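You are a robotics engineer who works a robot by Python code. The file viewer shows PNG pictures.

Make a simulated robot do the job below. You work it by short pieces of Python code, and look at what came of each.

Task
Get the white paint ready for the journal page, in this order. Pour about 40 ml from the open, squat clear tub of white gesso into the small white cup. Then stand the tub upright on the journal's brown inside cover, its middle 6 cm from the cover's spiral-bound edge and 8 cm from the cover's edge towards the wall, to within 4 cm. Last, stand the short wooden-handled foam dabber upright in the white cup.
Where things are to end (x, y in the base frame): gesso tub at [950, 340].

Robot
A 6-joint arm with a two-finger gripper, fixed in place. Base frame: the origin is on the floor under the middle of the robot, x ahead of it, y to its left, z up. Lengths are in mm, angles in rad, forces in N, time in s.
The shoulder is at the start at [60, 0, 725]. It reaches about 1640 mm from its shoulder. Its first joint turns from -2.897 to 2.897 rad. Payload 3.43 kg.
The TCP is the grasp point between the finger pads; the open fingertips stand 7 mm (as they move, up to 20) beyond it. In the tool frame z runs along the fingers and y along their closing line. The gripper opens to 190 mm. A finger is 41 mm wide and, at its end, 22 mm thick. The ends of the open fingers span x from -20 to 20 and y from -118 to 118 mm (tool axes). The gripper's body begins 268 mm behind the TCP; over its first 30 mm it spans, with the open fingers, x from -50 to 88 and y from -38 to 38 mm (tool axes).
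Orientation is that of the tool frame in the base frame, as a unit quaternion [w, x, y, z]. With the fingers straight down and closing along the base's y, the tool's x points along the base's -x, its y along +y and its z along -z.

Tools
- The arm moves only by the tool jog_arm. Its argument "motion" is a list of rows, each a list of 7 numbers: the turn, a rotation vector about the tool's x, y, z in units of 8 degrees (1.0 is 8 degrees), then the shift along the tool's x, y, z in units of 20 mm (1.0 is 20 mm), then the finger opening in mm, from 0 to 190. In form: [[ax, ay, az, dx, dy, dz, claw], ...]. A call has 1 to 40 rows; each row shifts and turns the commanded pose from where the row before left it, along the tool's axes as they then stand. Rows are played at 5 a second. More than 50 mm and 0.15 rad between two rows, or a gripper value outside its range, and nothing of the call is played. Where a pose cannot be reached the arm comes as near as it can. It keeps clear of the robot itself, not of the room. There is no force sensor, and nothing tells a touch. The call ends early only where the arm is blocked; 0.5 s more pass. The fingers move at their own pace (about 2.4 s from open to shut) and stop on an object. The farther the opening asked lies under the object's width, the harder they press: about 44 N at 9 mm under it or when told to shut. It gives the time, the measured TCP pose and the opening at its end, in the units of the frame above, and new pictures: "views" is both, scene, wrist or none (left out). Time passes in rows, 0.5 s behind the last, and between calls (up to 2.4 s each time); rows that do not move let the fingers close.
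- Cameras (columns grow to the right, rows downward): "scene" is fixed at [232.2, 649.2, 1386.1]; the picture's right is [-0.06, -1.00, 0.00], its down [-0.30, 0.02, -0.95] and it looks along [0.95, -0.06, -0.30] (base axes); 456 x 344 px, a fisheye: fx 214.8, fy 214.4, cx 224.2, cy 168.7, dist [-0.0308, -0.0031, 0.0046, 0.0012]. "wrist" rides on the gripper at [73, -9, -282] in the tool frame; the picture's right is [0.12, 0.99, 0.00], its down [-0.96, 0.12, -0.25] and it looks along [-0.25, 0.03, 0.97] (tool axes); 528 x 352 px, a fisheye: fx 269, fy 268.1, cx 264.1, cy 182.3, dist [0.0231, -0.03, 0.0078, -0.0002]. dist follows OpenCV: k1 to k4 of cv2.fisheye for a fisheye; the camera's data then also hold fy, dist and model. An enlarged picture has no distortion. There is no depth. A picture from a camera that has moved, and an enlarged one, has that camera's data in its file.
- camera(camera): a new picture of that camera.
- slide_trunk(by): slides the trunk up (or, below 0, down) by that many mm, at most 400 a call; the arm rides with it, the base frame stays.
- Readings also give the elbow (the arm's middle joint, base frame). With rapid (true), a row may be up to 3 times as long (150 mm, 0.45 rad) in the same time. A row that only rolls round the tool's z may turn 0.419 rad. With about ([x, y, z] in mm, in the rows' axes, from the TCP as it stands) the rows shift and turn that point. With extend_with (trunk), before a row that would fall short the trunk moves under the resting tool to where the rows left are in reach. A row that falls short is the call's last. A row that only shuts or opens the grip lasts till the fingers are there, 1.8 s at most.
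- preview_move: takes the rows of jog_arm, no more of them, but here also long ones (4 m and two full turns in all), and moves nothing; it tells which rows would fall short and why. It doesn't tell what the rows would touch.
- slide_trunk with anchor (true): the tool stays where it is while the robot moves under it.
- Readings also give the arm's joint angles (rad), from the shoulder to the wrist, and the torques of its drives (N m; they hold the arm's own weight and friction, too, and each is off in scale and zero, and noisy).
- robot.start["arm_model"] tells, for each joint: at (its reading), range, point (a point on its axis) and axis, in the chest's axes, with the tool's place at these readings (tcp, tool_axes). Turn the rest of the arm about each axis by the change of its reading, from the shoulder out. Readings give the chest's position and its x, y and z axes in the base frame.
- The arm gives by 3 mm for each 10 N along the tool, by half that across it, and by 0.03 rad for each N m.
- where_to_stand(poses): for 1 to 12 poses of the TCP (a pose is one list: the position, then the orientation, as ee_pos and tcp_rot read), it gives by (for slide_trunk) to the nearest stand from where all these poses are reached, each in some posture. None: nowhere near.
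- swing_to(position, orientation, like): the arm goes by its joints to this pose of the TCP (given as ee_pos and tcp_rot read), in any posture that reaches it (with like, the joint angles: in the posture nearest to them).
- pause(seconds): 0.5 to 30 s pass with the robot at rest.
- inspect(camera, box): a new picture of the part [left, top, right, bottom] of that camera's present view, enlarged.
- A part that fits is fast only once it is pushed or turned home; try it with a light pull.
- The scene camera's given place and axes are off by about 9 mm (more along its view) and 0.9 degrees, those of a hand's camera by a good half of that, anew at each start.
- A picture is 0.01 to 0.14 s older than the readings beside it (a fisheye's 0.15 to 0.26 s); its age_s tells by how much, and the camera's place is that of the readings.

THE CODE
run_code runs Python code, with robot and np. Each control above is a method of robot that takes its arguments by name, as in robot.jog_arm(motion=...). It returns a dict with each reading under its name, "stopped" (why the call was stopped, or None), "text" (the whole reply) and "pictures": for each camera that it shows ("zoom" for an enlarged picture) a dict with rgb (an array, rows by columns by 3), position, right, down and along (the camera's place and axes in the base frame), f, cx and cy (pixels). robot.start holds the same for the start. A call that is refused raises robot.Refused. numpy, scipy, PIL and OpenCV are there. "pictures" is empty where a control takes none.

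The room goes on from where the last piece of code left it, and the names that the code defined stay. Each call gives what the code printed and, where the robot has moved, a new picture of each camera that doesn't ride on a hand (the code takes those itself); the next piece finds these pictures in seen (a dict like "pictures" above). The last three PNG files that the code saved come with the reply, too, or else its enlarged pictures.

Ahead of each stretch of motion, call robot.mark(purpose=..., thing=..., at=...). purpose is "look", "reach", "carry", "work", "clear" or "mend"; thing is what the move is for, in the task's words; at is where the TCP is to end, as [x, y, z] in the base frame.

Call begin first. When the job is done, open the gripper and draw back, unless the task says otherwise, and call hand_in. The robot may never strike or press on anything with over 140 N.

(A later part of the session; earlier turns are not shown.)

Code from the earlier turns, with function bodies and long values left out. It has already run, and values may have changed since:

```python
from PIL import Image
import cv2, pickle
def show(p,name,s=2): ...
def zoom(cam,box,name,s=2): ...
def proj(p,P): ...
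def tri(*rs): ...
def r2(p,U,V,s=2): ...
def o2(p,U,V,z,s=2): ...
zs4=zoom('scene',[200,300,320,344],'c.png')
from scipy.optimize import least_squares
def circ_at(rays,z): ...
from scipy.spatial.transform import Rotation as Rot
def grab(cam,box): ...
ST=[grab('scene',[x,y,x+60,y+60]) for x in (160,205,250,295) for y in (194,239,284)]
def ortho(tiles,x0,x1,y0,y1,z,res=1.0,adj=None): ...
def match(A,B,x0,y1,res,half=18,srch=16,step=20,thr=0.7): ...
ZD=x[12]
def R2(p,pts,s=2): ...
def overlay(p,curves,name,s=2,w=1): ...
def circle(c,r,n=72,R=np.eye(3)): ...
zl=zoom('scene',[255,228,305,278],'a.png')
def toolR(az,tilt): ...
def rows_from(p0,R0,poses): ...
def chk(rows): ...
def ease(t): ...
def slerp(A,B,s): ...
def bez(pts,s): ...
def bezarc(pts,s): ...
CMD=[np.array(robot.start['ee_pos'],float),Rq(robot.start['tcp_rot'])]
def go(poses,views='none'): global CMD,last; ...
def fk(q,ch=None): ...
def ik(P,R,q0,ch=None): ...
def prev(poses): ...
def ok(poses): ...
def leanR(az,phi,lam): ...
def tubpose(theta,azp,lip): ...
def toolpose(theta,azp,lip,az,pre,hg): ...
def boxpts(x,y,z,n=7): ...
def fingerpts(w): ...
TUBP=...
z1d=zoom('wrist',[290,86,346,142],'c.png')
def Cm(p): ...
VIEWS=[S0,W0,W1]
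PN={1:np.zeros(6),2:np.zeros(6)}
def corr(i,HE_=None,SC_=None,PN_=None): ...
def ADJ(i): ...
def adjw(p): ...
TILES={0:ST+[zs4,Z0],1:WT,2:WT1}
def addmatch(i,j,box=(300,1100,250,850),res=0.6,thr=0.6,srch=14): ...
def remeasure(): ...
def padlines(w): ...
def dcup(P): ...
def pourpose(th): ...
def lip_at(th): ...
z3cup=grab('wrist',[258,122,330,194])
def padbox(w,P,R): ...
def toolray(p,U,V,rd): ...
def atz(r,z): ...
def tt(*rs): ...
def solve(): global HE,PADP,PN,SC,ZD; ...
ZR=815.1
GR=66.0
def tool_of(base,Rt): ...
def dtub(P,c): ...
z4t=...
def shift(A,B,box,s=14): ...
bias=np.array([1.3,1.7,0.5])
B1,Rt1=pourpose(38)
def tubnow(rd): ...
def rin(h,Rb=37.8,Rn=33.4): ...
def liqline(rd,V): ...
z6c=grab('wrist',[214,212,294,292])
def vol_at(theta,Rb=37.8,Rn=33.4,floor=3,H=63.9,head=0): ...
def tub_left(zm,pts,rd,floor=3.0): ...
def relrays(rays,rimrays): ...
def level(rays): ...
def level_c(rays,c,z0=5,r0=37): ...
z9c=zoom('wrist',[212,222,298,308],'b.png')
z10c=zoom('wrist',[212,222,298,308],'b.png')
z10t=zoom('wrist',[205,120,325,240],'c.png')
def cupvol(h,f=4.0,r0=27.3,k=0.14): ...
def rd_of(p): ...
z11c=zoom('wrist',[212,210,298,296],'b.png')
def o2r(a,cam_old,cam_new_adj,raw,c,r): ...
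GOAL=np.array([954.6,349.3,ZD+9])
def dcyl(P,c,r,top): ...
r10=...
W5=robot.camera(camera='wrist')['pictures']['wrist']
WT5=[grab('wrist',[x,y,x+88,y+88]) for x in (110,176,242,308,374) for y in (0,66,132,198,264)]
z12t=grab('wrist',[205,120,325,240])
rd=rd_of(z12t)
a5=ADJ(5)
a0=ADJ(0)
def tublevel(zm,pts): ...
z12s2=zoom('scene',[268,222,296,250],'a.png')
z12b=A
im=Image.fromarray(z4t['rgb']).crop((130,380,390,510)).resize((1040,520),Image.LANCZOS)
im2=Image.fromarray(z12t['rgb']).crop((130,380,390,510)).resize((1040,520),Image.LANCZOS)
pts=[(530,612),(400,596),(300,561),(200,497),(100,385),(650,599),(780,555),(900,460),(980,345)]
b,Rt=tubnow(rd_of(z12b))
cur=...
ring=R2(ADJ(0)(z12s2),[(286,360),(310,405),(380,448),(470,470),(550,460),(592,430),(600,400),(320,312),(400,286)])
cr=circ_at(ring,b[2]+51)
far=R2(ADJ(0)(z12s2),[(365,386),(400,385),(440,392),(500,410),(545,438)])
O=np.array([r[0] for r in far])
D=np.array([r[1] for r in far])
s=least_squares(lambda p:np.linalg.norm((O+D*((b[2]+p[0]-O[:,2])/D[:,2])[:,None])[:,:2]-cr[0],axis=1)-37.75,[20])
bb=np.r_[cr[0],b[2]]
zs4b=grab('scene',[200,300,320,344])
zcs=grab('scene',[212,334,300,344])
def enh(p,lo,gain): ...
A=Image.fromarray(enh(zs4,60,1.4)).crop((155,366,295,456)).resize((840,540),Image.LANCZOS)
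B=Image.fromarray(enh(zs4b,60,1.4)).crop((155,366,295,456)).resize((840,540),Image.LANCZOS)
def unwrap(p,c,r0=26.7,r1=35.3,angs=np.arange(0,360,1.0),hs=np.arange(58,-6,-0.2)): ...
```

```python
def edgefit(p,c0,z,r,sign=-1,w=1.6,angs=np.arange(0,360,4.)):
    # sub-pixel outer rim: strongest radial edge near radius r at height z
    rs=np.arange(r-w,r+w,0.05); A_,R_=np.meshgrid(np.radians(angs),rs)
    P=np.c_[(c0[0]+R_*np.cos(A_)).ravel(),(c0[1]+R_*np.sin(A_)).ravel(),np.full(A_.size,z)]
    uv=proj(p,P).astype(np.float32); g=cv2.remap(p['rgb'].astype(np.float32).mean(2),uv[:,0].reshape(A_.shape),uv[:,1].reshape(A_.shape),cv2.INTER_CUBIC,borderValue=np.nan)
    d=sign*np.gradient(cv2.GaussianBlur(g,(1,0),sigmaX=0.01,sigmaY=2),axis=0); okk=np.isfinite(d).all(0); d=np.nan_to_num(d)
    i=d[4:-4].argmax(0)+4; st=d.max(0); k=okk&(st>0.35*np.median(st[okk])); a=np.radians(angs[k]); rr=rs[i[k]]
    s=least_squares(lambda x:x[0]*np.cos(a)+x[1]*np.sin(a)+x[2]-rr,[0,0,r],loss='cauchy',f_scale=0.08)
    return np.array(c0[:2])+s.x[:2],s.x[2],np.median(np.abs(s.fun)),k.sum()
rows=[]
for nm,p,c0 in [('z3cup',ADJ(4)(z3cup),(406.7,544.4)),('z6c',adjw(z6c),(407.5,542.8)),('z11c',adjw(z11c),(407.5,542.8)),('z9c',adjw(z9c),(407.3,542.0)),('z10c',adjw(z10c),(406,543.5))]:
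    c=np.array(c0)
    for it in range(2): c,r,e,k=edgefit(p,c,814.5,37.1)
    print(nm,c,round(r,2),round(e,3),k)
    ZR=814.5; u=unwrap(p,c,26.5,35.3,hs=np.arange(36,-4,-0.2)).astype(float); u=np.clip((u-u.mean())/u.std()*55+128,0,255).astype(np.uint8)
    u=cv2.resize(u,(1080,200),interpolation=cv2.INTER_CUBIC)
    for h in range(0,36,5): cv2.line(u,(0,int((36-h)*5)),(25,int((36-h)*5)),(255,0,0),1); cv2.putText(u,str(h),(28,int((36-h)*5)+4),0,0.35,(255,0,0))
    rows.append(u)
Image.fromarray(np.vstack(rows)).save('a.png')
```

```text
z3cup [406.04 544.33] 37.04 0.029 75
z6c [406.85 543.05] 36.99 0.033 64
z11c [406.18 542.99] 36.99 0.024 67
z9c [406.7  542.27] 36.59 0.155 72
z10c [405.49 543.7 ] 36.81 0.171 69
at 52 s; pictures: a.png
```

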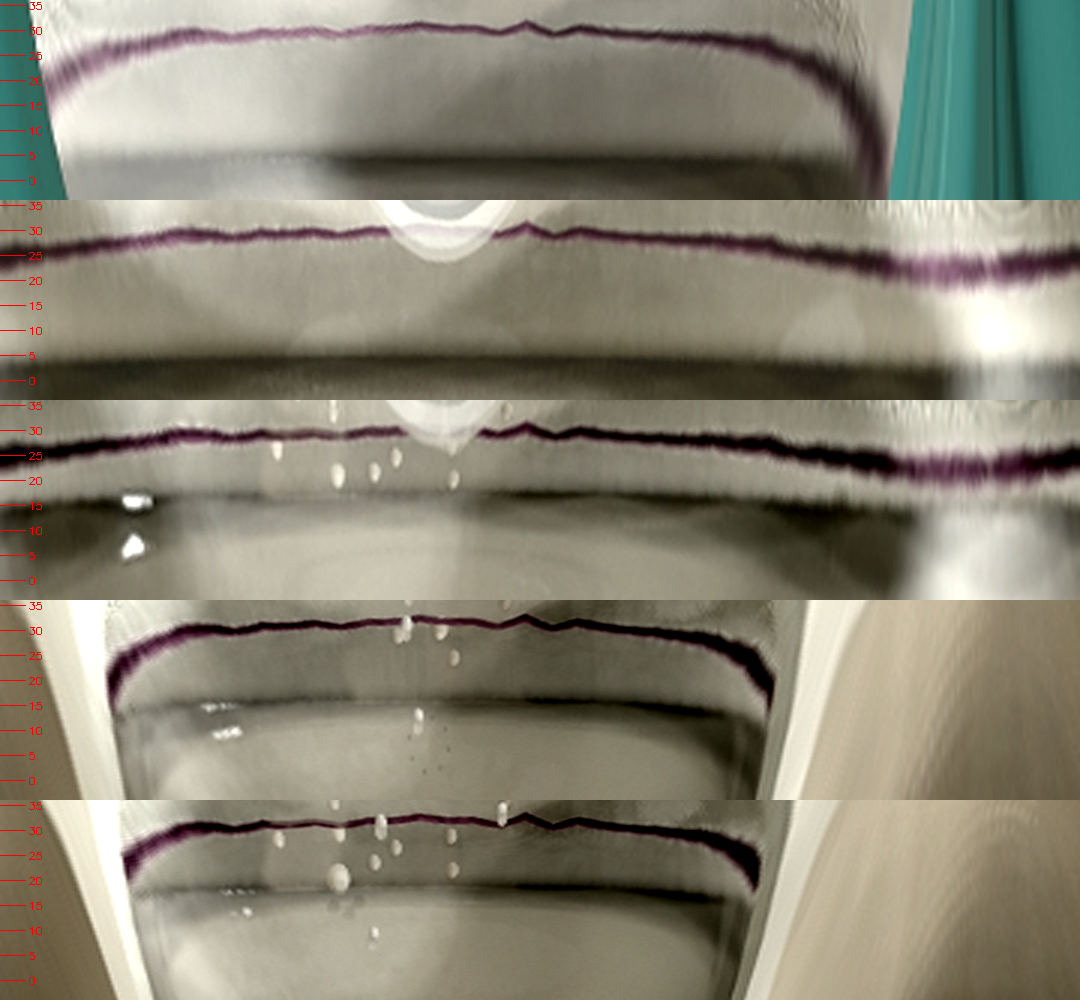

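```python
ZR=815.0
n=22; path=[]; info=[]
ctrl=[GOAL+[0,0,36],GOAL+[-20,0,100],np.array([800,330,870.]),np.array([600,390,880.]),B1+[50,-35,85],B1]
for i in range(n):
    s=ease((i+1)/n)
    base=bezarc(ctrl,s); Rt=slerp(Rot.identity(),Rt1,ease((s-0.40)/0.58))
    path.append(tool_of(base,Rt)); P,R,_=path[-1]; A=np.r_[base+Rt.apply(TUBP),P+bias+R.apply(fingerpts(80))]
    info.append((round(A[:,2].min()-ZD),round(np.degrees(Rt.magnitude())),round(dcup(A)),round(dcyl(A,(576,610),15,845)),round(dcyl(A,(717,555),43,860))))
print(info)
tip=[tool_of(*pourpose(th)) for th in [40,43,46.5,50,53,55.2,56.8,58,58.9,59.4,59.6]+[59.6]*8]
t=prev(path+tip[:11])['text']; print(t,chk(rows_from(*CMD,path)))
if 'every row' in t and min(a[2] for a in info)>=7 and min(a[4] for a in info)>25:
    robot.mark(purpose='mend',thing='gesso tub, back to the white cup to top up the pour',at=[float(a) for a in path[-1][0]+bias])
    r11=go(path)
    if r11['stopped'] is None and r11['grip_width']>79:
        robot.mark(purpose='work',thing='pour gesso into the white cup',at=[float(a) for a in tip[-1][0]+bias])
        r12=go(tip)
        z13c=zoom('wrist',[212,222,298,308],'b.png'); z13t=zoom('wrist',[205,120,325,240],'c.png')
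        print('tilt',np.degrees(np.arccos(tubnow(rd_of(z13t))[1].apply([0,0,1])[2])))
```

```text
[(50, 0, 503, 403, 230), (60, 0, 497, 398, 225), (73, 0, 484, 387, 215), (84, 0, 464, 369, 199), (93, 0, 436, 345, 179), (101, 0, 404, 317, 154), (106, 0, 366, 286, 123), (112, 0, 326, 252, 93), (116, 0, 284, 216, 68), (120, 0, 240, 176, 54), (121, 3, 197, 140, 57), (121, 8, 157, 109, 66), (119, 14, 123, 89, 90), (116, 20, 98, 80, 121), (112, 26, 85, 78, 151), (106, 31, 60, 90, 179), (99, 34, 44, 109, 200), (91, 37, 35, 123, 215), (81, 38, 25, 136, 227), (70, 38, 15, 141, 235), (62, 38, 9, 142, 240), (58, 38, 8, 142, 241)]
every row is in reach n 22 max step 46.9 mm 0.110 rad
n 22 max step 46.9 mm 0.110 rad
t: 56.7
ee_pos: [353.6, 578.4, 859.5]
tcp_rot: [-0.315, 0.248, 0.913, 0.082]
grip_width: 79.9
joint angles: [-0.719, 0.243, 0.0, 1.85, 0.641, 1.351, 1.007]
joint torques: [-4.49, -45.87, 3.89, -16.74, 0.74, 1.17, 0.36]
elbow: [224.6, 144.6, 1400.9]
joints allow a turn about the tool's z of: [1.92, -4.014]
trunk travel left (down, up): [-100.0, 140.0]
chest position: [0.3, -0.3, 724.6]
chest axes: [[1.0, 0.0, -0.0001], [0.0, 1.0, -0.0002], [0.0001, 0.0002, 1.0]]
err [2.77 2.81 1.69] [-0.12, -0.02, -0.32]
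n 19 max step 1.6 mm 0.061 rad
t: 60.9
ee_pos: [351.5, 577.7, 856.2]
tcp_rot: [-0.481, 0.228, 0.837, 0.127]
grip_width: 79.9
joint angles: [-0.585, 0.375, 0.0, 1.909, 0.881, 1.532, 0.75]
joint torques: [-4.56, -53.74, 2.01, -14.74, 0.55, 2.13, 0.2]
elbow: [311.7, 168.0, 1366.7]
joints allow a turn about the tool's z of: [2.269, -3.665]
trunk travel left (down, up): [-100.0, 140.0]
chest position: [0.4, -0.3, 724.6]
chest axes: [[1.0, 0.0, -0.0001], [0.0, 1.0, -0.0002], [0.0001, 0.0002, 1.0]]
err [0.97 1.94 0.31] [-0.12, 0.09, -0.41]
b.png (528, 528, 3) 1459.5 318.4 -218.0
c.png (528, 528, 3) 1141.1 259.6 274.3
tilt 59.669624135109316
at 63 s; pictures: scene, b.png, c.png
```

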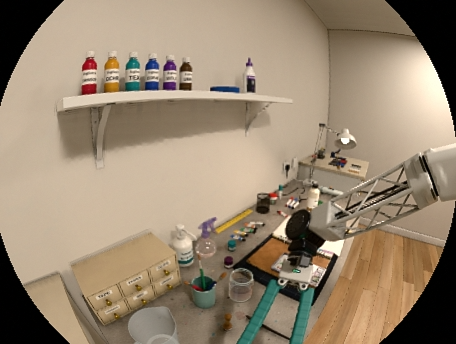

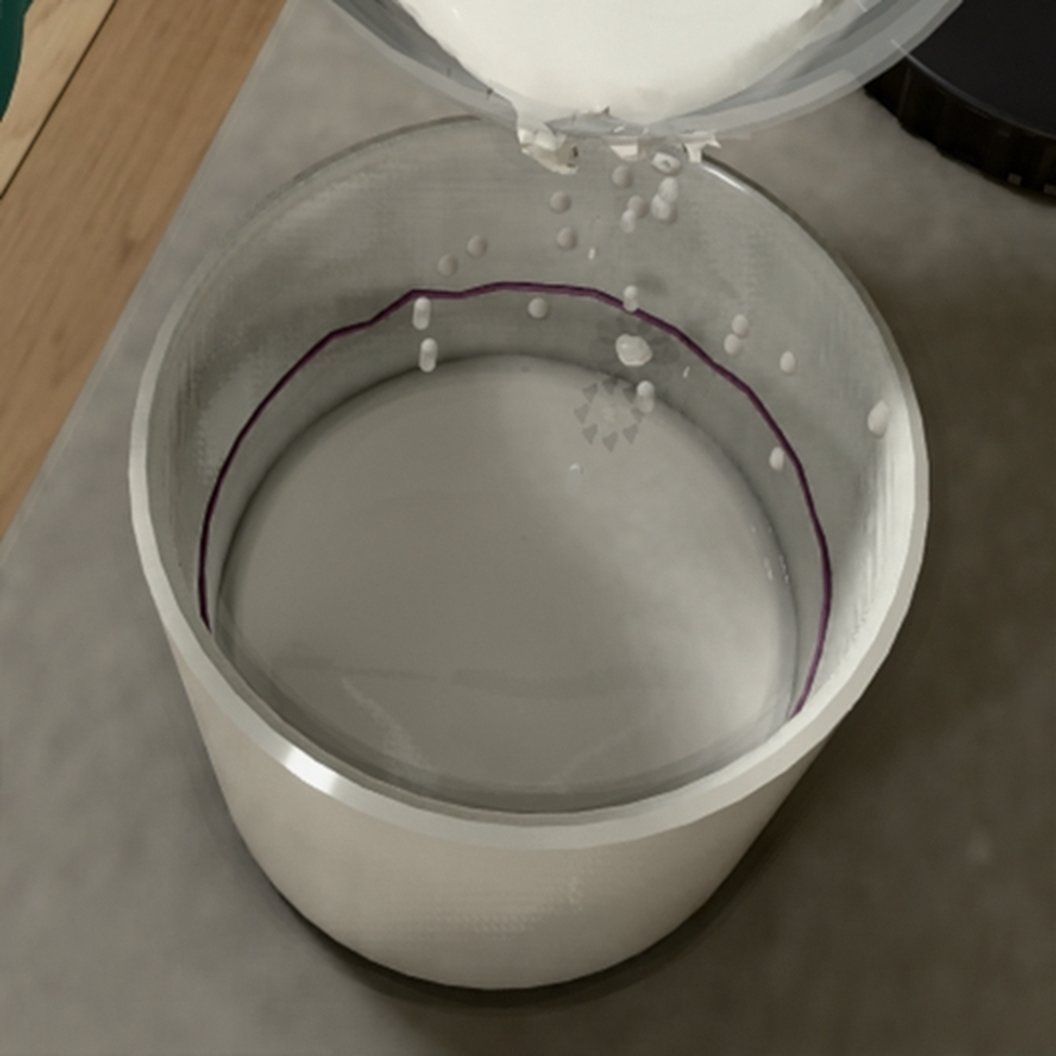

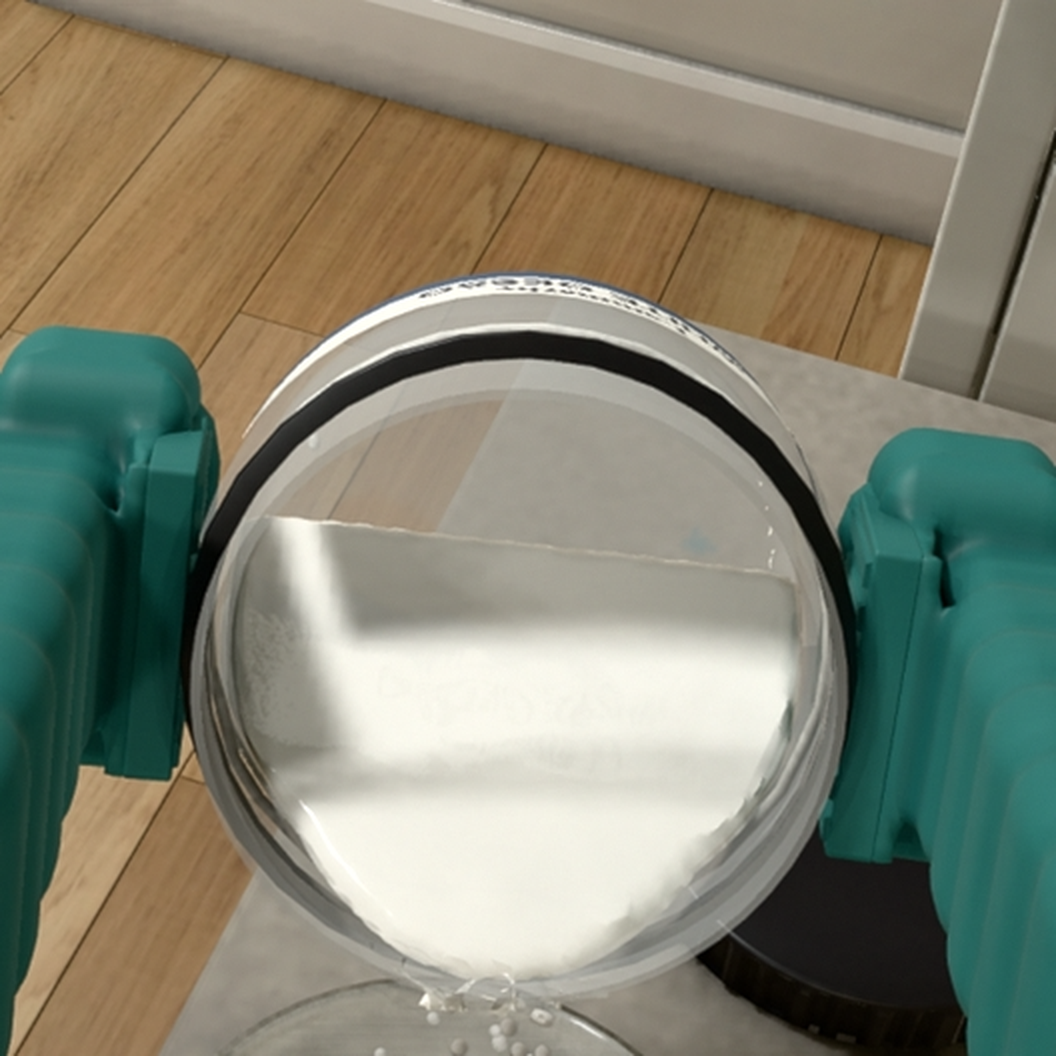

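```python
print('before',tub_left(z10t,[(290,496),(450,516),(640,537),(770,549)],rd_of(z10t),5.3),'now',tub_left(z13t,[(290,518),(450,536),(640,558),(770,574)],rd_of(z13t),5.3))
z14c=grab('wrist',[212,222,298,308])
rows=[]
for nm,p,c0 in [('z10c',adjw(z10c),(405.5,543.7)),('z13c',adjw(z13c),(405.5,543.7)),('z14c',adjw(z14c),(405.5,543.7))]:
    c=np.array(c0)
    for it in range(3): c,r,e,k=edgefit(p,c,814.5,37.1)
    print(nm,c,round(r,2),round(e,3),k)
    zr=ZR; ZR=814.5; u=unwrap(p,c,26.5,35.3,angs=np.arange(60,240,.5),hs=np.arange(36,10,-0.1)).astype(float); ZR=zr; u=np.clip((u-u.mean())/u.std()*45+128,0,255).astype(np.uint8)
    u=cv2.resize(u,(1080,260),interpolation=cv2.INTER_CUBIC)
    for h in range(12,36,2): cv2.line(u,(0,int((36-h)*10)),(25,int((36-h)*10)),(255,0,0),1); cv2.line(u,(530,int((36-h)*10)),(545,int((36-h)*10)),(255,0,0),1); cv2.putText(u,str(h),(28,int((36-h)*10)+4),0,0.35,(255,0,0))
    rows.append(u)
Image.fromarray(np.vstack(rows)).save('a.png')
```

```text
before (array([8.41, 8.15, 8.14, 8.41]), np.float64(2.18), np.float64(31.5)) now (array([5.83, 5.77, 5.62, 5.4 ]), np.float64(2.22), np.float64(37.7))
z10c [405.12 544.03] 37.13 0.044 67
z13c [406.6  542.21] 37.01 0.039 69
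z14c [406.6 542.2] 37.03 0.03 65
at 64 s; pictures: a.png
```

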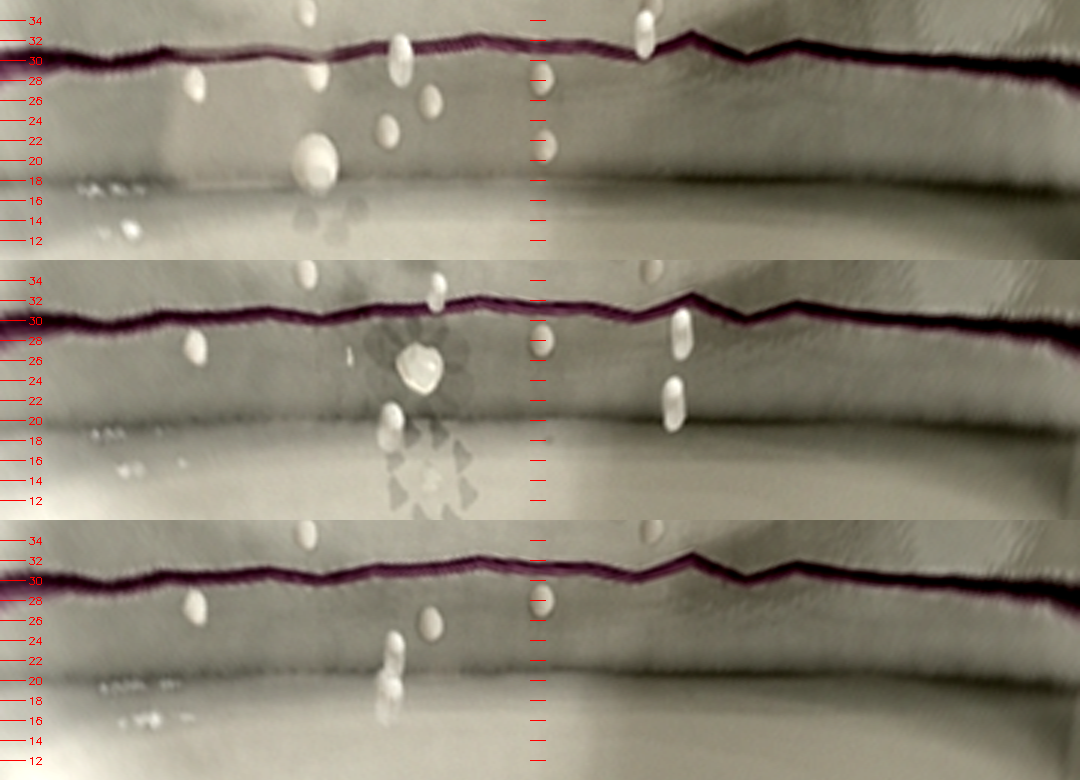

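```python
GOAL=np.array([953.9,352.8,769.6])
unt=[tool_of(*pourpose(th)) for th in [58.5,55.5,51.5,47,43,40,38.5,38]]
n=27; path=[]; info=[]
ctrl=[B1,B1+[50,-35,85],np.array([600,390,880.]),np.array([810,330,870.]),GOAL+[4,0,110],GOAL+[0,0,70],GOAL+[0,0,6]]
for i in range(n):
    s=ease((i+1)/n)
    base=bezarc(ctrl,s); Rt=slerp(Rt1,Rot.identity(),ease((s-0.03)/0.52))
    path.append(tool_of(base,Rt)); P,R,_=path[-1]; A=np.r_[base+Rt.apply(TUBP),P+bias+R.apply(fingerpts(80))]
    info.append((round(A[:,2].min()-770),round(np.linalg.norm(base[:2]-GOAL[:2]),1),round(np.degrees(Rt.magnitude())),round(dcup(A)),round(dcyl(A,(717,555),43,860))))
print([tuple(map(float,a)) for a in info])
path+=[tool_of(GOAL+[0,0,h],Rot.identity()) for h in (3,0.8,-0.5)]
t=prev(unt+path)['text']; print(t,chk(rows_from(*CMD,unt+path)))
if 'every row' in t and min(a[3] for a in info)>=7 and min(a[4] for a in info)>25 and all(a[1]<2.5 for a in info if a[0]<28):
    robot.mark(purpose='work',thing='end the pour of gesso into the white cup',at=[float(a) for a in unt[-1][0]+bias])
    go(unt)
    robot.mark(purpose='carry',thing='gesso tub',at=[float(a) for a in path[-1][0]+bias])
    r13=go(path,'wrist'); show(r13['pictures']['wrist'],'a.png')
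    z15t=zoom('wrist',[205,120,325,240],'b.png'); print(shift(z4t,z15t,(150,150,380,230)))
    z15s=zoom('scene',[258,224,306,272],'c.png')
else: print('NOT MOVED')
```

```text
[(50.0, 655.8, 38.0, 8.0, 240.0), (56.0, 650.1, 38.0, 12.0, 237.0), (65.0, 639.7, 38.0, 20.0, 231.0), (73.0, 624.0, 38.0, 28.0, 222.0), (81.0, 603.3, 37.0, 36.0, 211.0), (88.0, 578.3, 35.0, 43.0, 199.0), (94.0, 549.7, 31.0, 56.0, 182.0), (99.0, 518.0, 27.0, 78.0, 159.0), (103.0, 483.7, 22.0, 91.0, 135.0), (107.0, 447.4, 17.0, 105.0, 108.0), (110.0, 409.5, 11.0, 129.0, 82.0), (112.0, 370.4, 6.0, 159.0, 63.0), (113.0, 330.5, 2.0, 193.0, 54.0), (112.0, 290.4, 0.0, 230.0, 50.0), (109.0, 250.4, 0.0, 267.0, 57.0), (107.0, 211.0, 0.0, 305.0, 76.0), (103.0, 172.7, 0.0, 341.0, 101.0), (99.0, 136.0, 0.0, 376.0, 129.0), (95.0, 101.3, 0.0, 409.0, 156.0), (88.0, 69.3, 0.0, 439.0, 178.0), (80.0, 40.9, 0.0, 466.0, 199.0), (67.0, 18.1, 0.0, 486.0, 215.0), (49.0, 4.8, 0.0, 498.0, 225.0), (31.0, 0.7, 0.0, 502.0, 228.0), (17.0, 0.0, 0.0, 502.0, 228.0), (9.0, 0.0, 0.0, 502.0, 228.0), (6.0, 0.0, 0.0, 502.0, 228.0)]
every row is in reach n 38 max step 40.5 mm 0.097 rad
n 8 max step 1.6 mm 0.079 rad
t: 65.5
ee_pos: [351.5, 577.2, 859.9]
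tcp_rot: [-0.316, 0.246, 0.913, 0.083]
grip_width: 79.9
joint angles: [-0.717, 0.241, 0.0, 1.854, 0.642, 1.351, 1.002]
joint torques: [-5.85, -45.42, -0.2, -17.05, 0.37, 1.2, 0.05]
elbow: [222.3, 141.8, 1399.8]
joints allow a turn about the tool's z of: [1.92, -4.014]
trunk travel left (down, up): [-100.0, 140.0]
chest position: [0.4, -0.4, 724.6]
chest axes: [[1.0, -0.0001, -0.0001], [0.0001, 1.0, -0.0002], [0.0001, 0.0002, 1.0]]
err [0.67 1.61 2.19] [0.08, 0.04, -0.14]
n 30 max step 40.5 mm 0.097 rad
t: 72.2
ee_pos: [954.7, 350.7, 794.9]
tcp_rot: [-0.002, 0.261, 0.965, -0.002]
grip_width: 79.9
joint angles: [-0.374, 0.625, 0.0, 1.159, 0.0, 1.365, 0.904]
joint torques: [-7.75, -72.08, 2.17, -18.17, -0.74, 0.45, 0.08]
elbow: [480.2, 163.9, 1268.0]
joints allow a turn about the tool's z of: [2.094, -3.84]
trunk travel left (down, up): [-100.0, 140.0]
chest position: [0.4, -0.4, 724.6]
chest axes: [[1.0, 0.0, -0.0001], [0.0, 1.0, -0.0002], [0.0001, 0.0002, 1.0]]
err [ 0.63 -1.09  2.81] [0.03, 0.11, -0.14]
b.png (528, 528, 3) 1141.1 259.6 274.3
(np.float32(0.25), np.float32(-0.45), 0.93)
c.png (456, 456, 3) 1546.4 -241.7 -412.8
at 72 s; pictures: scene, a.png, b.png, c.png
```

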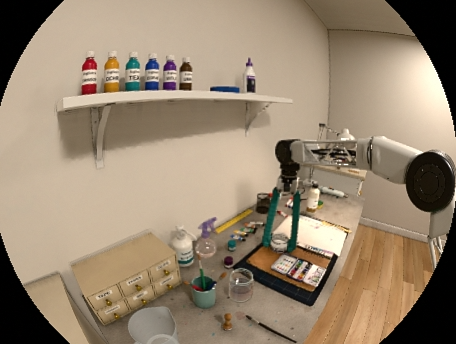

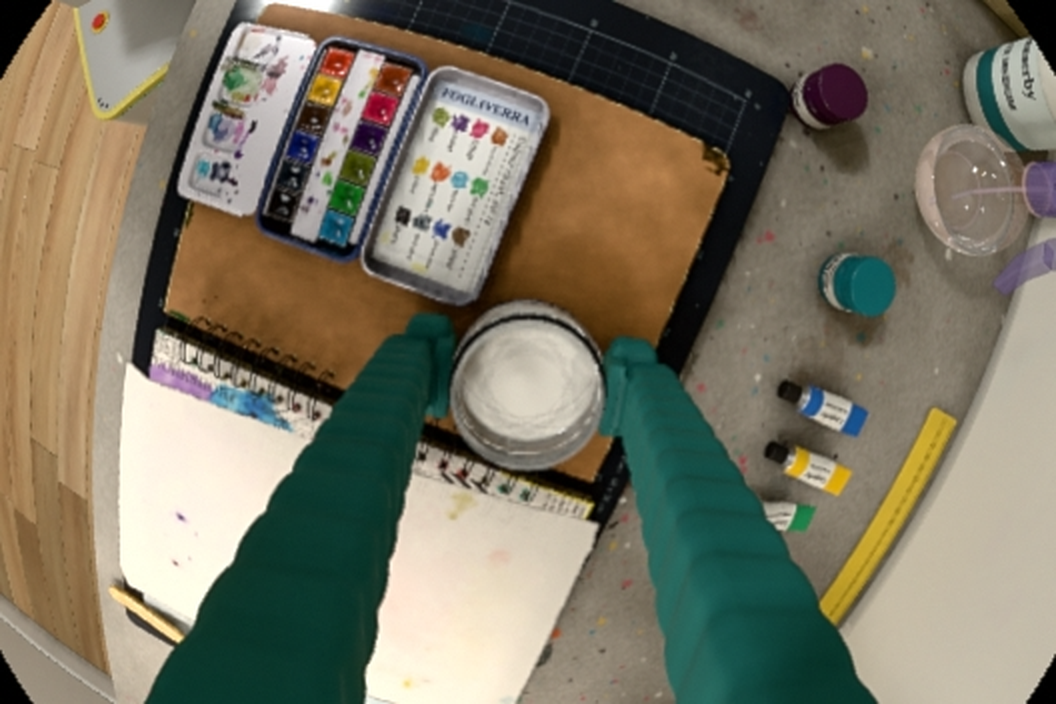

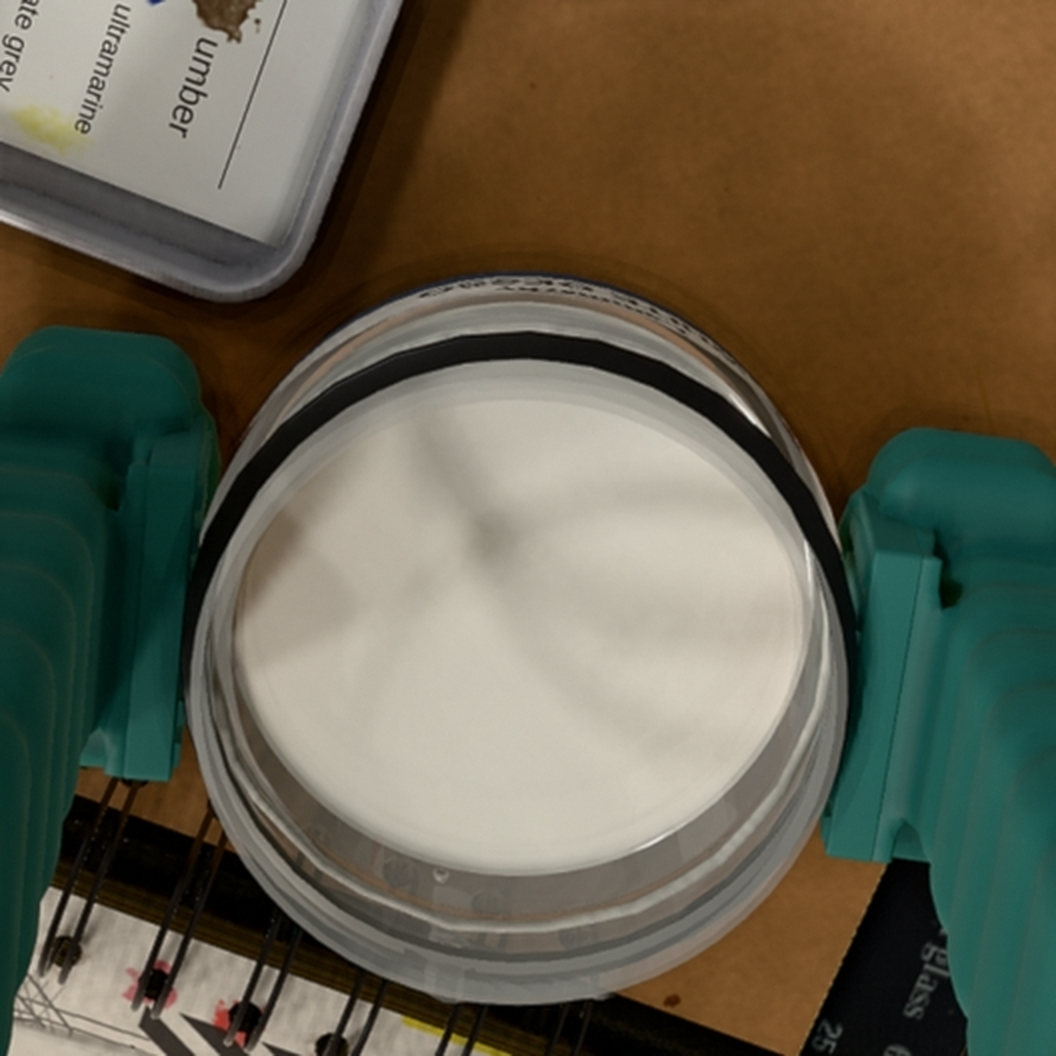

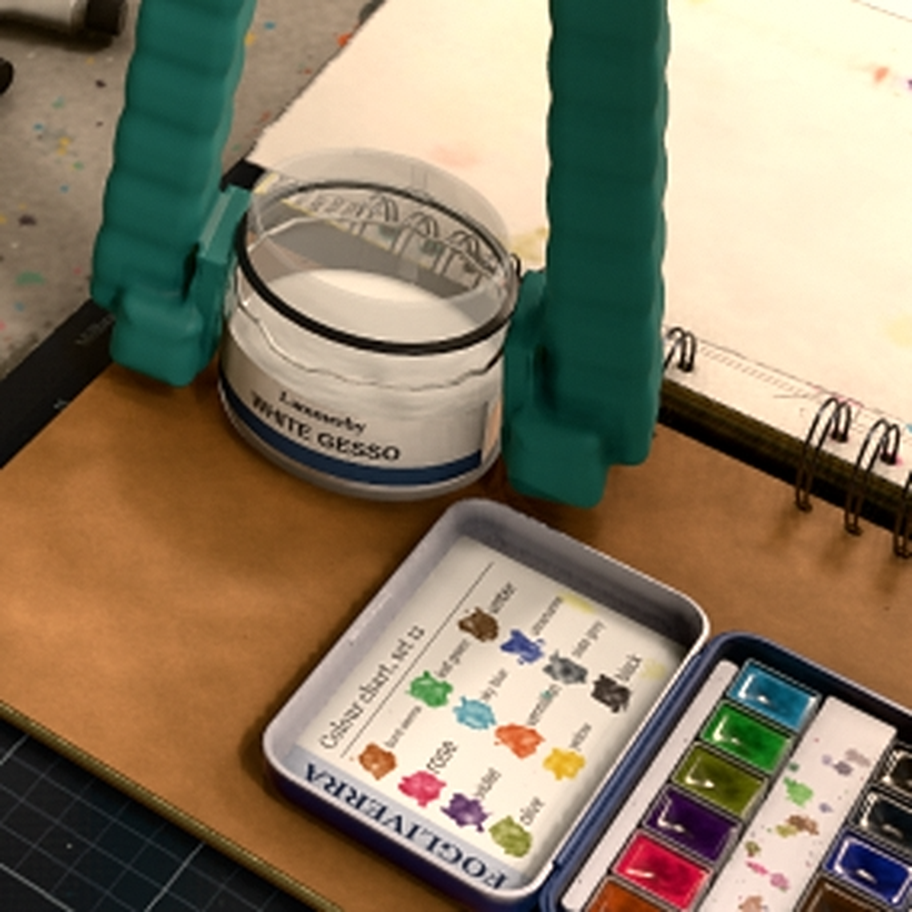

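```python
z15b=grab('wrist',[235,195,293,235]); b,Rt=tubnow(rd_of(z15b)); print('tub base',b)
def lvl(zm):
    b,Rt=tubnow(rd_of(zm)); p=adjw(zm); hs=np.arange(15,26,0.1); an=np.radians(np.arange(-65,5,2.)); A_,H_=np.meshgrid(an,hs)
    P=b+Rt.apply(np.c_[(37.75*np.cos(A_)).ravel(),(37.75*np.sin(A_)).ravel(),H_.ravel()]); uv=proj(p,P).astype(np.float32)
    g=cv2.remap(p['rgb'].astype(np.float32).mean(2),uv[:,0].reshape(A_.shape),uv[:,1].reshape(A_.shape),cv2.INTER_CUBIC).mean(1)
    return hs[np.gradient(g).argmin()]
print('level before top-up',lvl(z12b),'now',lvl(z15b),'poured ml',np.pi*37.8**2*(29.1-lvl(z15b))/1000)
cupm,rimm,dabm=remeasure()
DAB=np.r_[dabm[:2],ZD]
def side(p,pts):
    out=[]
    for L,Rr in pts:
        o,d1=r2(p,*L); _,d2=r2(p,*Rr); d=(d1+d2); d/=np.linalg.norm(d); t=((DAB[:2]-o[:2])@d[:2])/(d[:2]@d[:2]); P=o+d*t
        out.append((round(P[2]-ZD,1),round(t*np.linalg.norm(d1-d2),1)))
    return out
print(side(ADJ(2)(z1d),[((515,300),(655,305)),((499,335),(667,350)),((494,380),(652,402)),((488,440),(622,465)),((478,510),(585,528)),((450,620),(545,640))]))
cur=[(circle(DAB+[0,0,h],r,40),col) for h,r,col in [(84,3.6,'red'),(76,9.5,'lime'),(72,10,'blue'),(68,9.7,'yellow'),(60,8.3,'cyan'),(0,13.7,'magenta')]]
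overlay(ADJ(2)(z1d),cur,'a.png')
```

```text
tub base [952.74 350.7  770.44]
level before top-up 21.399999999999977 now 20.09999999999998 poured ml 40.39949922439725
cup rim (array([406.17, 544.38, 814.44,  37.14]), np.float64(0.3869719197393462))
tub rim (array([589.12, 384.67, 823.2 ,  35.78]), np.float64(0.286482333642173))
inner rim (array([589.07, 384.58]), np.float64(33.33563490341256), np.float64(0.2506223110838973))
liq (array([589.17, 385.08, 788.3 ,  37.69]), np.float64(0.22661630150191264))
liq bottom (array([588.51, 386.22]), np.float64(37.94432742862728), np.float64(0.17145649373733618))
body bottom (array([588.3 , 386.82]), np.float64(40.06939691481887), np.float64(0.16214750724228452))
cup bottom (array([405.11, 545.36]), np.float64(30.060842455419074), np.float64(0.11452875596293803))
dab top (array([575.51, 610.46, 843.18]), [0.9998928422681587, 0.4564506311138289, 0.58333756991096])
dab base (array([575.97, 610.89]), np.float64(13.73180373245421), np.float64(0.26447639885142843))
[(np.float64(78.3), np.float64(16.9)), (np.float64(73.1), np.float64(20.6)), (np.float64(66.4), np.float64(19.7)), (np.float64(57.6), np.float64(17.1)), (np.float64(47.6), np.float64(13.8)), (np.float64(30.4), np.float64(12.7))]
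at 72 s; pictures: a.png
```

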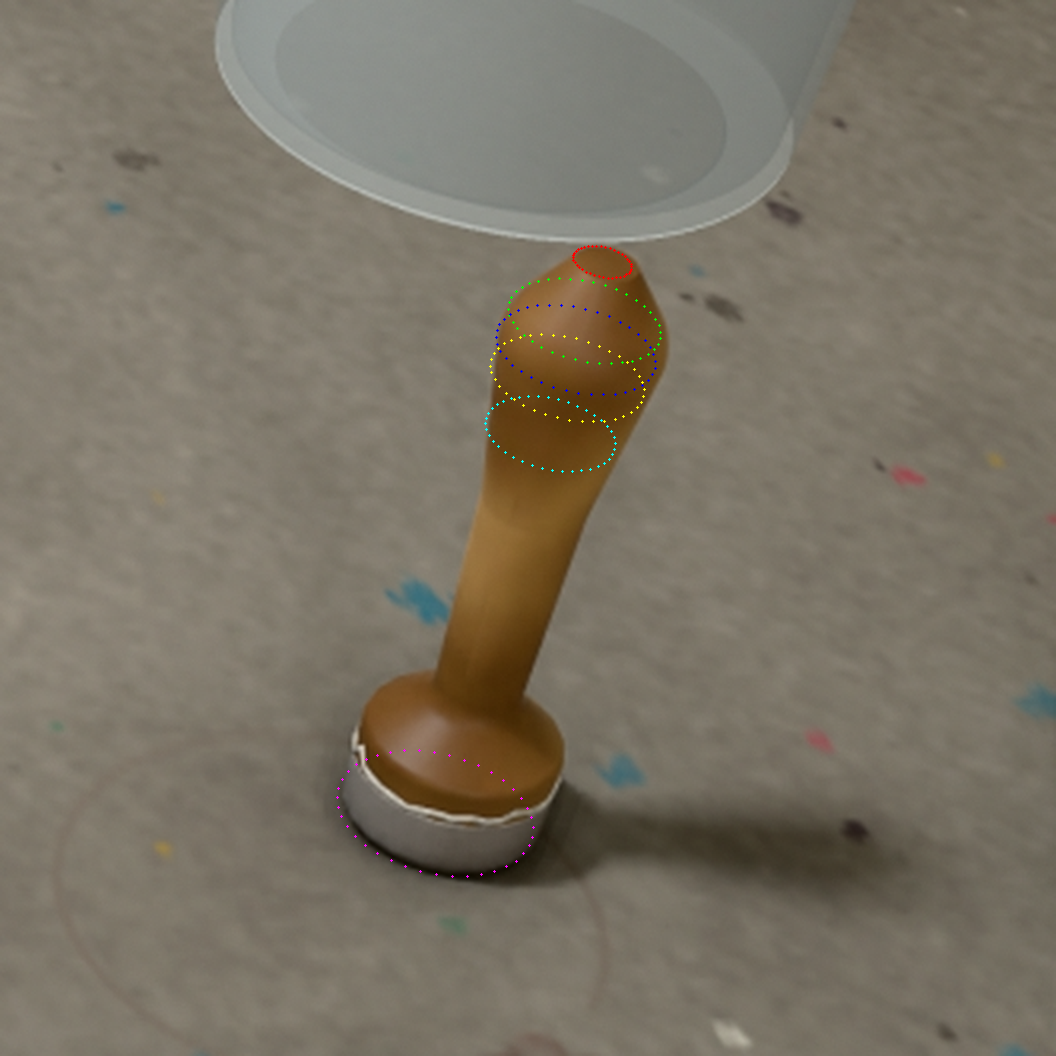

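```python
P0=CMD[0]+[0,0,-1.2]; R0=CMD[1]
path=[(P0,R0,GR),(P0,R0,95.0)]+[(P0+[0,0,h],R0,95.0) for h in (5,20,42,62,74)]
robot.mark(purpose='clear',thing='gesso tub',at=[float(a) for a in path[-1][0]+bias])
r14=go(path,'wrist'); show(r14['pictures']['wrist'],'a.png')
z16s=zoom('scene',[258,224,306,272],'c.png')
z16t=zoom('wrist',[205,120,325,240],'b.png')
```

```text
n 7 max step 22.0 mm 0.000 rad
t: 74.3
ee_pos: [954.6, 351.6, 866.1]
tcp_rot: [-0.001, 0.261, 0.965, -0.001]
grip_width: 94.9
joint angles: [-0.375, 0.616, 0.0, 1.035, -0.002, 1.494, 0.904]
joint torques: [-3.9, -72.46, 0.86, -17.45, -0.59, 0.55, -0.03]
elbow: [476.6, 165.6, 1275.1]
joints allow a turn about the tool's z of: [2.094, -3.84]
trunk travel left (down, up): [-100.0, 140.0]
chest position: [0.4, -0.3, 724.6]
chest axes: [[1.0, 0.0, -0.0002], [0.0, 1.0, -0.0002], [0.0002, 0.0002, 1.0]]
err [ 0.53 -0.19  1.21] [0.11, -0.03, -0.14]
c.png (456, 456, 3) 1546.4 -241.7 -412.8
b.png (528, 528, 3) 1141.1 259.6 274.3
at 74 s; pictures: scene, a.png, c.png, b.png
```

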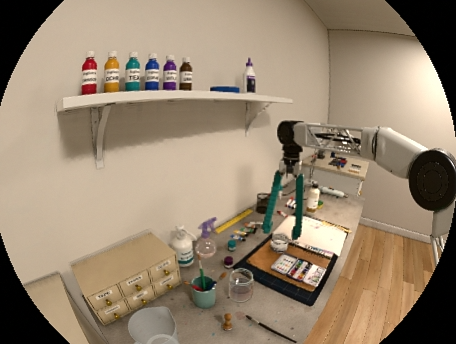

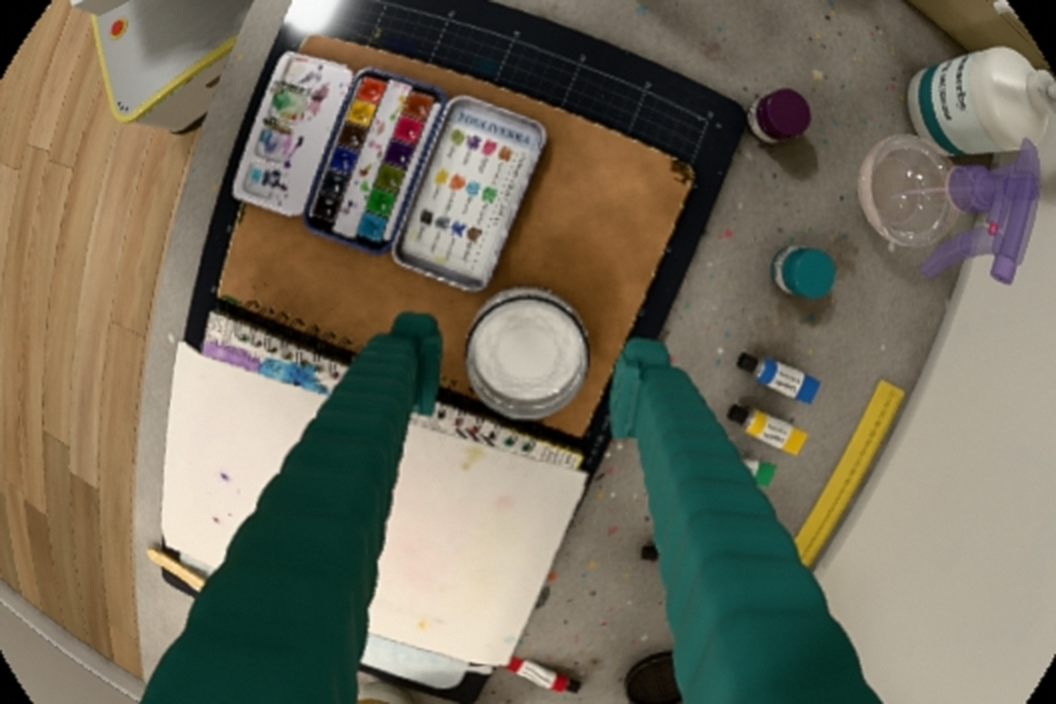

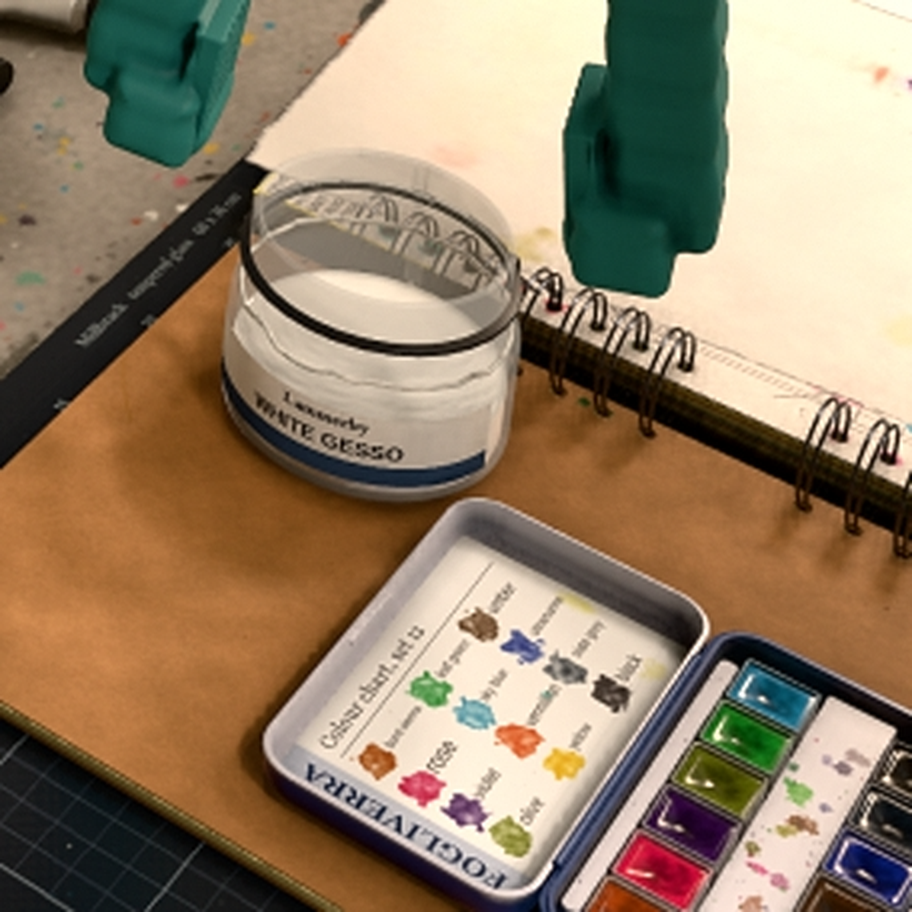

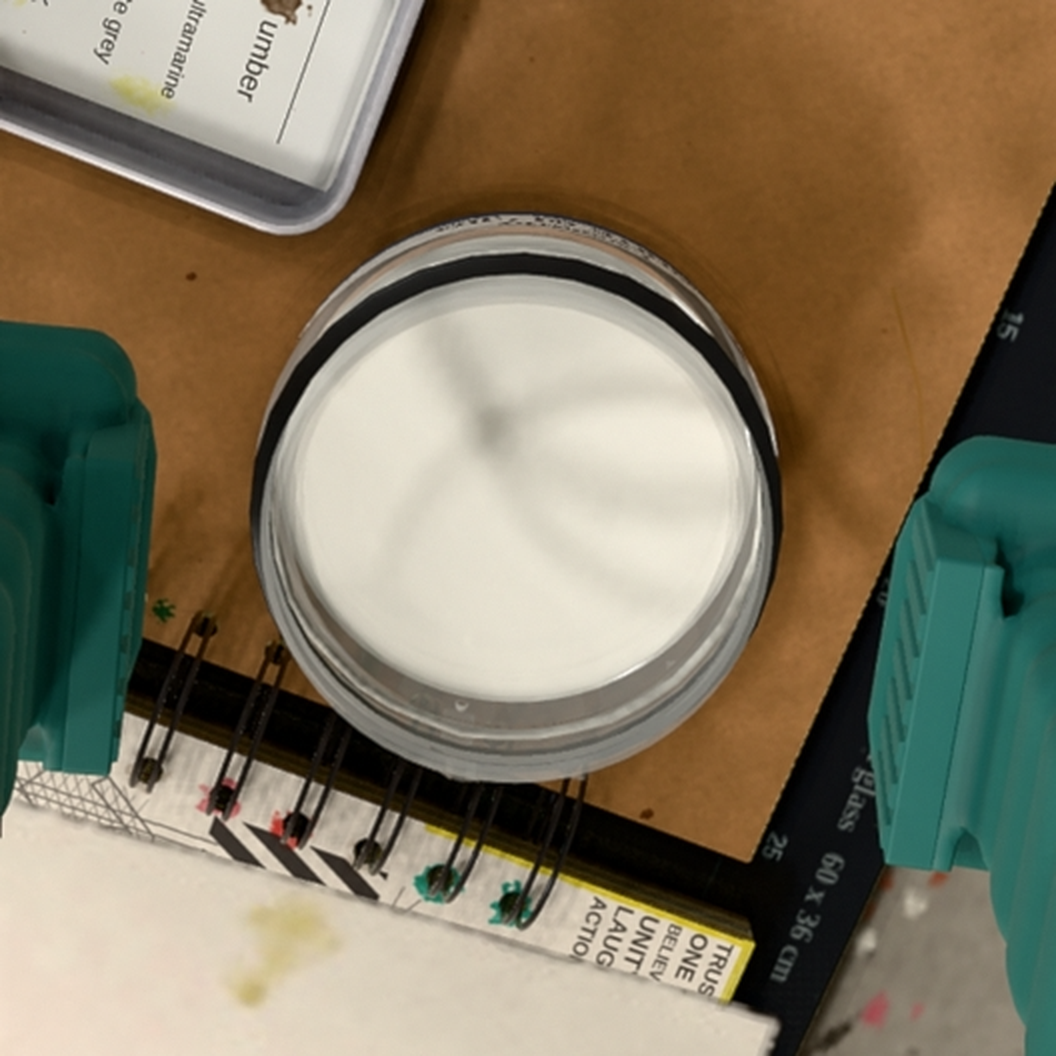

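```python
p=adjw(z16t); c,r,e=circ_at(R2(p,[(520,783),(400,757),(300,670),(260,540),(770,580),(720,690),(630,763),(520,288)]),770.2+63.9)
cor=o2(p,750,861,770.2); e1=o2(p,1050,185,770.2); e2=o2(p,150,640,770.2)
def dl(a,b,c): d=(b-a)[:2]; d/=np.linalg.norm(d); v=c-a[:2]; return abs(d[0]*v[1]-d[1]*v[0])
print('tub',c,round(r,1),'from spiral edge',dl(cor,e2,c),'from wall edge',dl(cor,e1,c))
def fingerpts(w):
    a=boxpts((-20.5,20.5),(w/2,w/2+23),(-26,20)); b=boxpts((-15,15),(w/2+5,w/2+30),(-268,5),9); b[:,1]+=b[:,2]*(w/2-5)/268
    c=np.r_[a,b]; return np.r_[c,c*[1,-1,1]]
BODY=boxpts((-55,90),(-55,55),(-470,-268),5)
ZD0=759.7; DAB=np.array([575.9,610.5,ZD0]); CUP=np.array([406.3,544.0,ZD0]); ZR=ZD0+55.1
RD=toolR(102,78); KN=np.array([-9,0,-6.]); PD=DAB+[0,0,72.5]-RD.apply(KN); ZDv=RD.apply([0,0,1])
bias=np.array([1.3,1.5,0.9])
n=17; p0=CMD[0].copy(); R0=CMD[1]; path=[]; info=[]
for i in range(n):
    s=ease((i+1)/n)
    P=bezarc([p0,p0+[-150,0,55],PD-bias-200*ZDv+[0,0,25],PD-bias-70*ZDv,PD-bias],s); R=slerp(R0,RD,ease((i+1)/14.5)); g=float(95-40*np.clip((i-2)/5,0,1))
    path.append((P,R,g)); A=P+bias+R.apply(np.r_[fingerpts(g),BODY])
    info.append((round(A[:,2].min()-ZD0),round(dcyl(A,c,41,834)),round(dcyl(A,(717,555),43,860)),round(dcyl(A,DAB[:2],10.5,844))))
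print(info)
PC=PD+(CUP-DAB)+[0,0,4]
later=[(PD+[0,0,75],RD,20),(PC+[0,0,70],RD,20),(PC,RD,20),(PC-90*ZDv+[0,0,30],RD,50)]
t=prev(path+later)['text']; print(t,chk(rows_from(*CMD,path)))
q=last['joint angles']
for P,R,g in path[::4]+later:
    q,e=ik(P,R,q); pts=fk(q)[2]; print(P.round(0),q,round(e,2),'elbow',pts[3].round(0),'wrist',pts[5].round(0))
print('finger to cup rim at placing',dcup(PC+RD.apply(fingerpts(21))),dcup(PC+RD.apply(fingerpts(45))))
```

```text
tub [953.72 352.23] 35.8 from spiral edge 53.05894327429204 from wall edge 64.50575751397213
[(87, 15, 240, 422), (89, 18, 228, 411), (92, 24, 210, 392), (96, 31, 187, 368), (99, 48, 161, 336), (101, 78, 132, 300), (102, 114, 104, 261), (102, 149, 77, 221), (99, 179, 52, 181), (95, 201, 26, 142), (88, 202, 12, 105), (81, 205, 11, 70), (74, 212, 23, 39), (66, 220, 29, 19), (60, 221, 31, 17), (57, 221, 34, 17), (56, 221, 34, 17)]
every row is in reach n 17 max step 45.3 mm 0.161 rad
[949. 352. 867.] [-0.37  0.61  0.    1.04  0.02  1.5   0.9 ] 0.0 elbow [ 475.  161. 1277.] wrist [ 955.  347. 1282.]
[851. 364. 891.] [-0.26  0.51  0.    1.24  0.37  1.51  0.94] 0.0 elbow [ 435.   99. 1319.] wrist [ 930.  231. 1276.]
[693. 430. 893.] [-0.16  0.37  0.    1.75  0.92  1.41  0.84] 0.0 elbow [ 359.   47. 1366.] wrist [ 815.  119. 1139.]
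[593. 550. 858.] [-0.25  0.4   0.    2.15  1.45  1.35  0.59] 0.0 elbow [ 368.   78. 1359.] wrist [683. 158. 960.]
[573. 617. 839.] [-0.35  0.43  0.    2.19  1.59  1.32  0.53] 0.0 elbow [ 380.  117. 1347.] wrist [657. 220. 925.]
[574. 618. 915.] [-0.35  0.34  0.    2.13  1.55  1.32  0.68] 0.0 elbow [ 327.   98. 1375.] wrist [ 659.  221. 1001.]
[405. 552. 914.] [-0.35  0.15  0.    2.46  1.58  1.32  0.55] 0.0 elbow [ 205.   52. 1417.] wrist [ 489.  155. 1000.]
[405. 552. 844.] [-0.35  0.27  0.    2.52  1.63  1.33  0.36] 0.0 elbow [ 280.   79. 1394.] wrist [489. 155. 930.]
[423. 465. 892.] [-0.15  0.18  0.    2.48  1.42  1.41  0.48] 0.0 elbow [ 233.   26. 1412.] wrist [507.  68. 979.]
finger to cup rim at placing 4.745598630299469 4.745598630299469
at 74 s; pictures: scene
```

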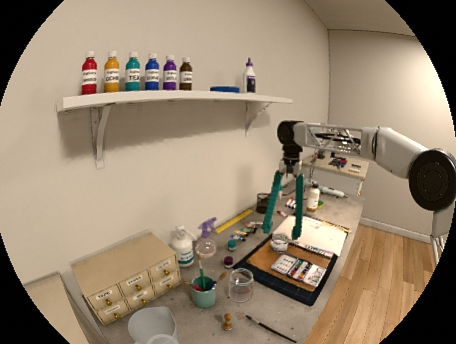

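```python
n=18; path=[]; info=[]
for i in range(n):
    s=ease((i+1)/n)
    P=bezarc([p0,p0+[-150,0,55],np.array([590,360,885.]),PD-bias-90*ZDv+[0,0,5],PD-bias],s); R=slerp(R0,RD,ease((i+1)/16)); g=float(95-40*np.clip((i-2)/5,0,1))
    path.append((P,R,g)); A=P+bias+R.apply(np.r_[fingerpts(g),BODY])
    info.append((round(A[:,2].min()-ZD0),round(dcyl(A,c,41,834)),round(dcyl(A,(717,555),43,860)),round(dcyl(A,DAB[:2],10.5,844))))
print(info)
RC=toolR(114,78); PC=CUP+[0,0,76.5]-RC.apply(KN)
later=[(PD+[0,0,75],RD,20),(PC+[0,0,70],RC,20),(PC,RC,20),(PC-90*RC.apply([0,0,1])+[0,0,30],RC,50)]
t=prev(path+later)['text']; rows=np.array(rows_from(*CMD,path)); print(t,chk(rows))
if 'every row' in t and min(a[2] for a in info)>=22 and min(a[3] for a in info)>=12 and np.radians(8*np.linalg.norm(rows[:,:3],axis=1).max())<0.15 and 20*np.linalg.norm(rows[:,3:6],axis=1).max()<50:
    robot.mark(purpose='reach',thing='foam dabber',at=[float(a) for a in PD])
    r15=go(path,'wrist'); show(r15['pictures']['wrist'],'a.png')
    z17w=zoom('wrist',[214,145,314,245],'b.png'); z17s=zoom('scene',[200,290,260,344],'c.png')
else: print('NOT MOVED')
```

```text
[(87, 15, 240, 423), (89, 17, 230, 412), (92, 23, 213, 395), (95, 29, 192, 372), (97, 41, 168, 346), (98, 66, 143, 316), (98, 102, 118, 283), (97, 140, 95, 248), (94, 174, 74, 212), (90, 202, 56, 175), (84, 221, 39, 137), (79, 216, 28, 99), (74, 214, 25, 65), (69, 217, 29, 36), (65, 221, 32, 18), (60, 221, 32, 17), (57, 221, 34, 17), (56, 221, 34, 17)]
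every row is in reach n 18 max step 44.4 mm 0.146 rad
n 18 max step 44.4 mm 0.146 rad
t: 78.3
ee_pos: [575.4, 618.4, 840.2]
tcp_rot: [-0.487, 0.491, 0.603, 0.398]
grip_width: 54.8
joint angles: [-0.354, 0.433, 0.0, 2.187, 1.595, 1.316, 0.532]
joint torques: [-5.6, -52.2, 1.7, -10.46, 0.28, 2.14, 0.0]
elbow: [379.6, 119.4, 1344.9]
joints allow a turn about the tool's z of: [2.443, -3.491]
trunk travel left (down, up): [-100.0, 140.0]
chest position: [0.4, -0.4, 724.6]
chest axes: [[1.0, 0.0, -0.0001], [0.0, 1.0, -0.0002], [0.0001, 0.0002, 1.0]]
err [2.41 1.83 1.34] [-0.05, -0.11, -0.39]
b.png (528, 528, 3) 1380.3 264.5 195.5
c.png (456, 456, 3) 951.2 192.0 -612.1
at 78 s; pictures: scene, a.png, b.png, c.png
```

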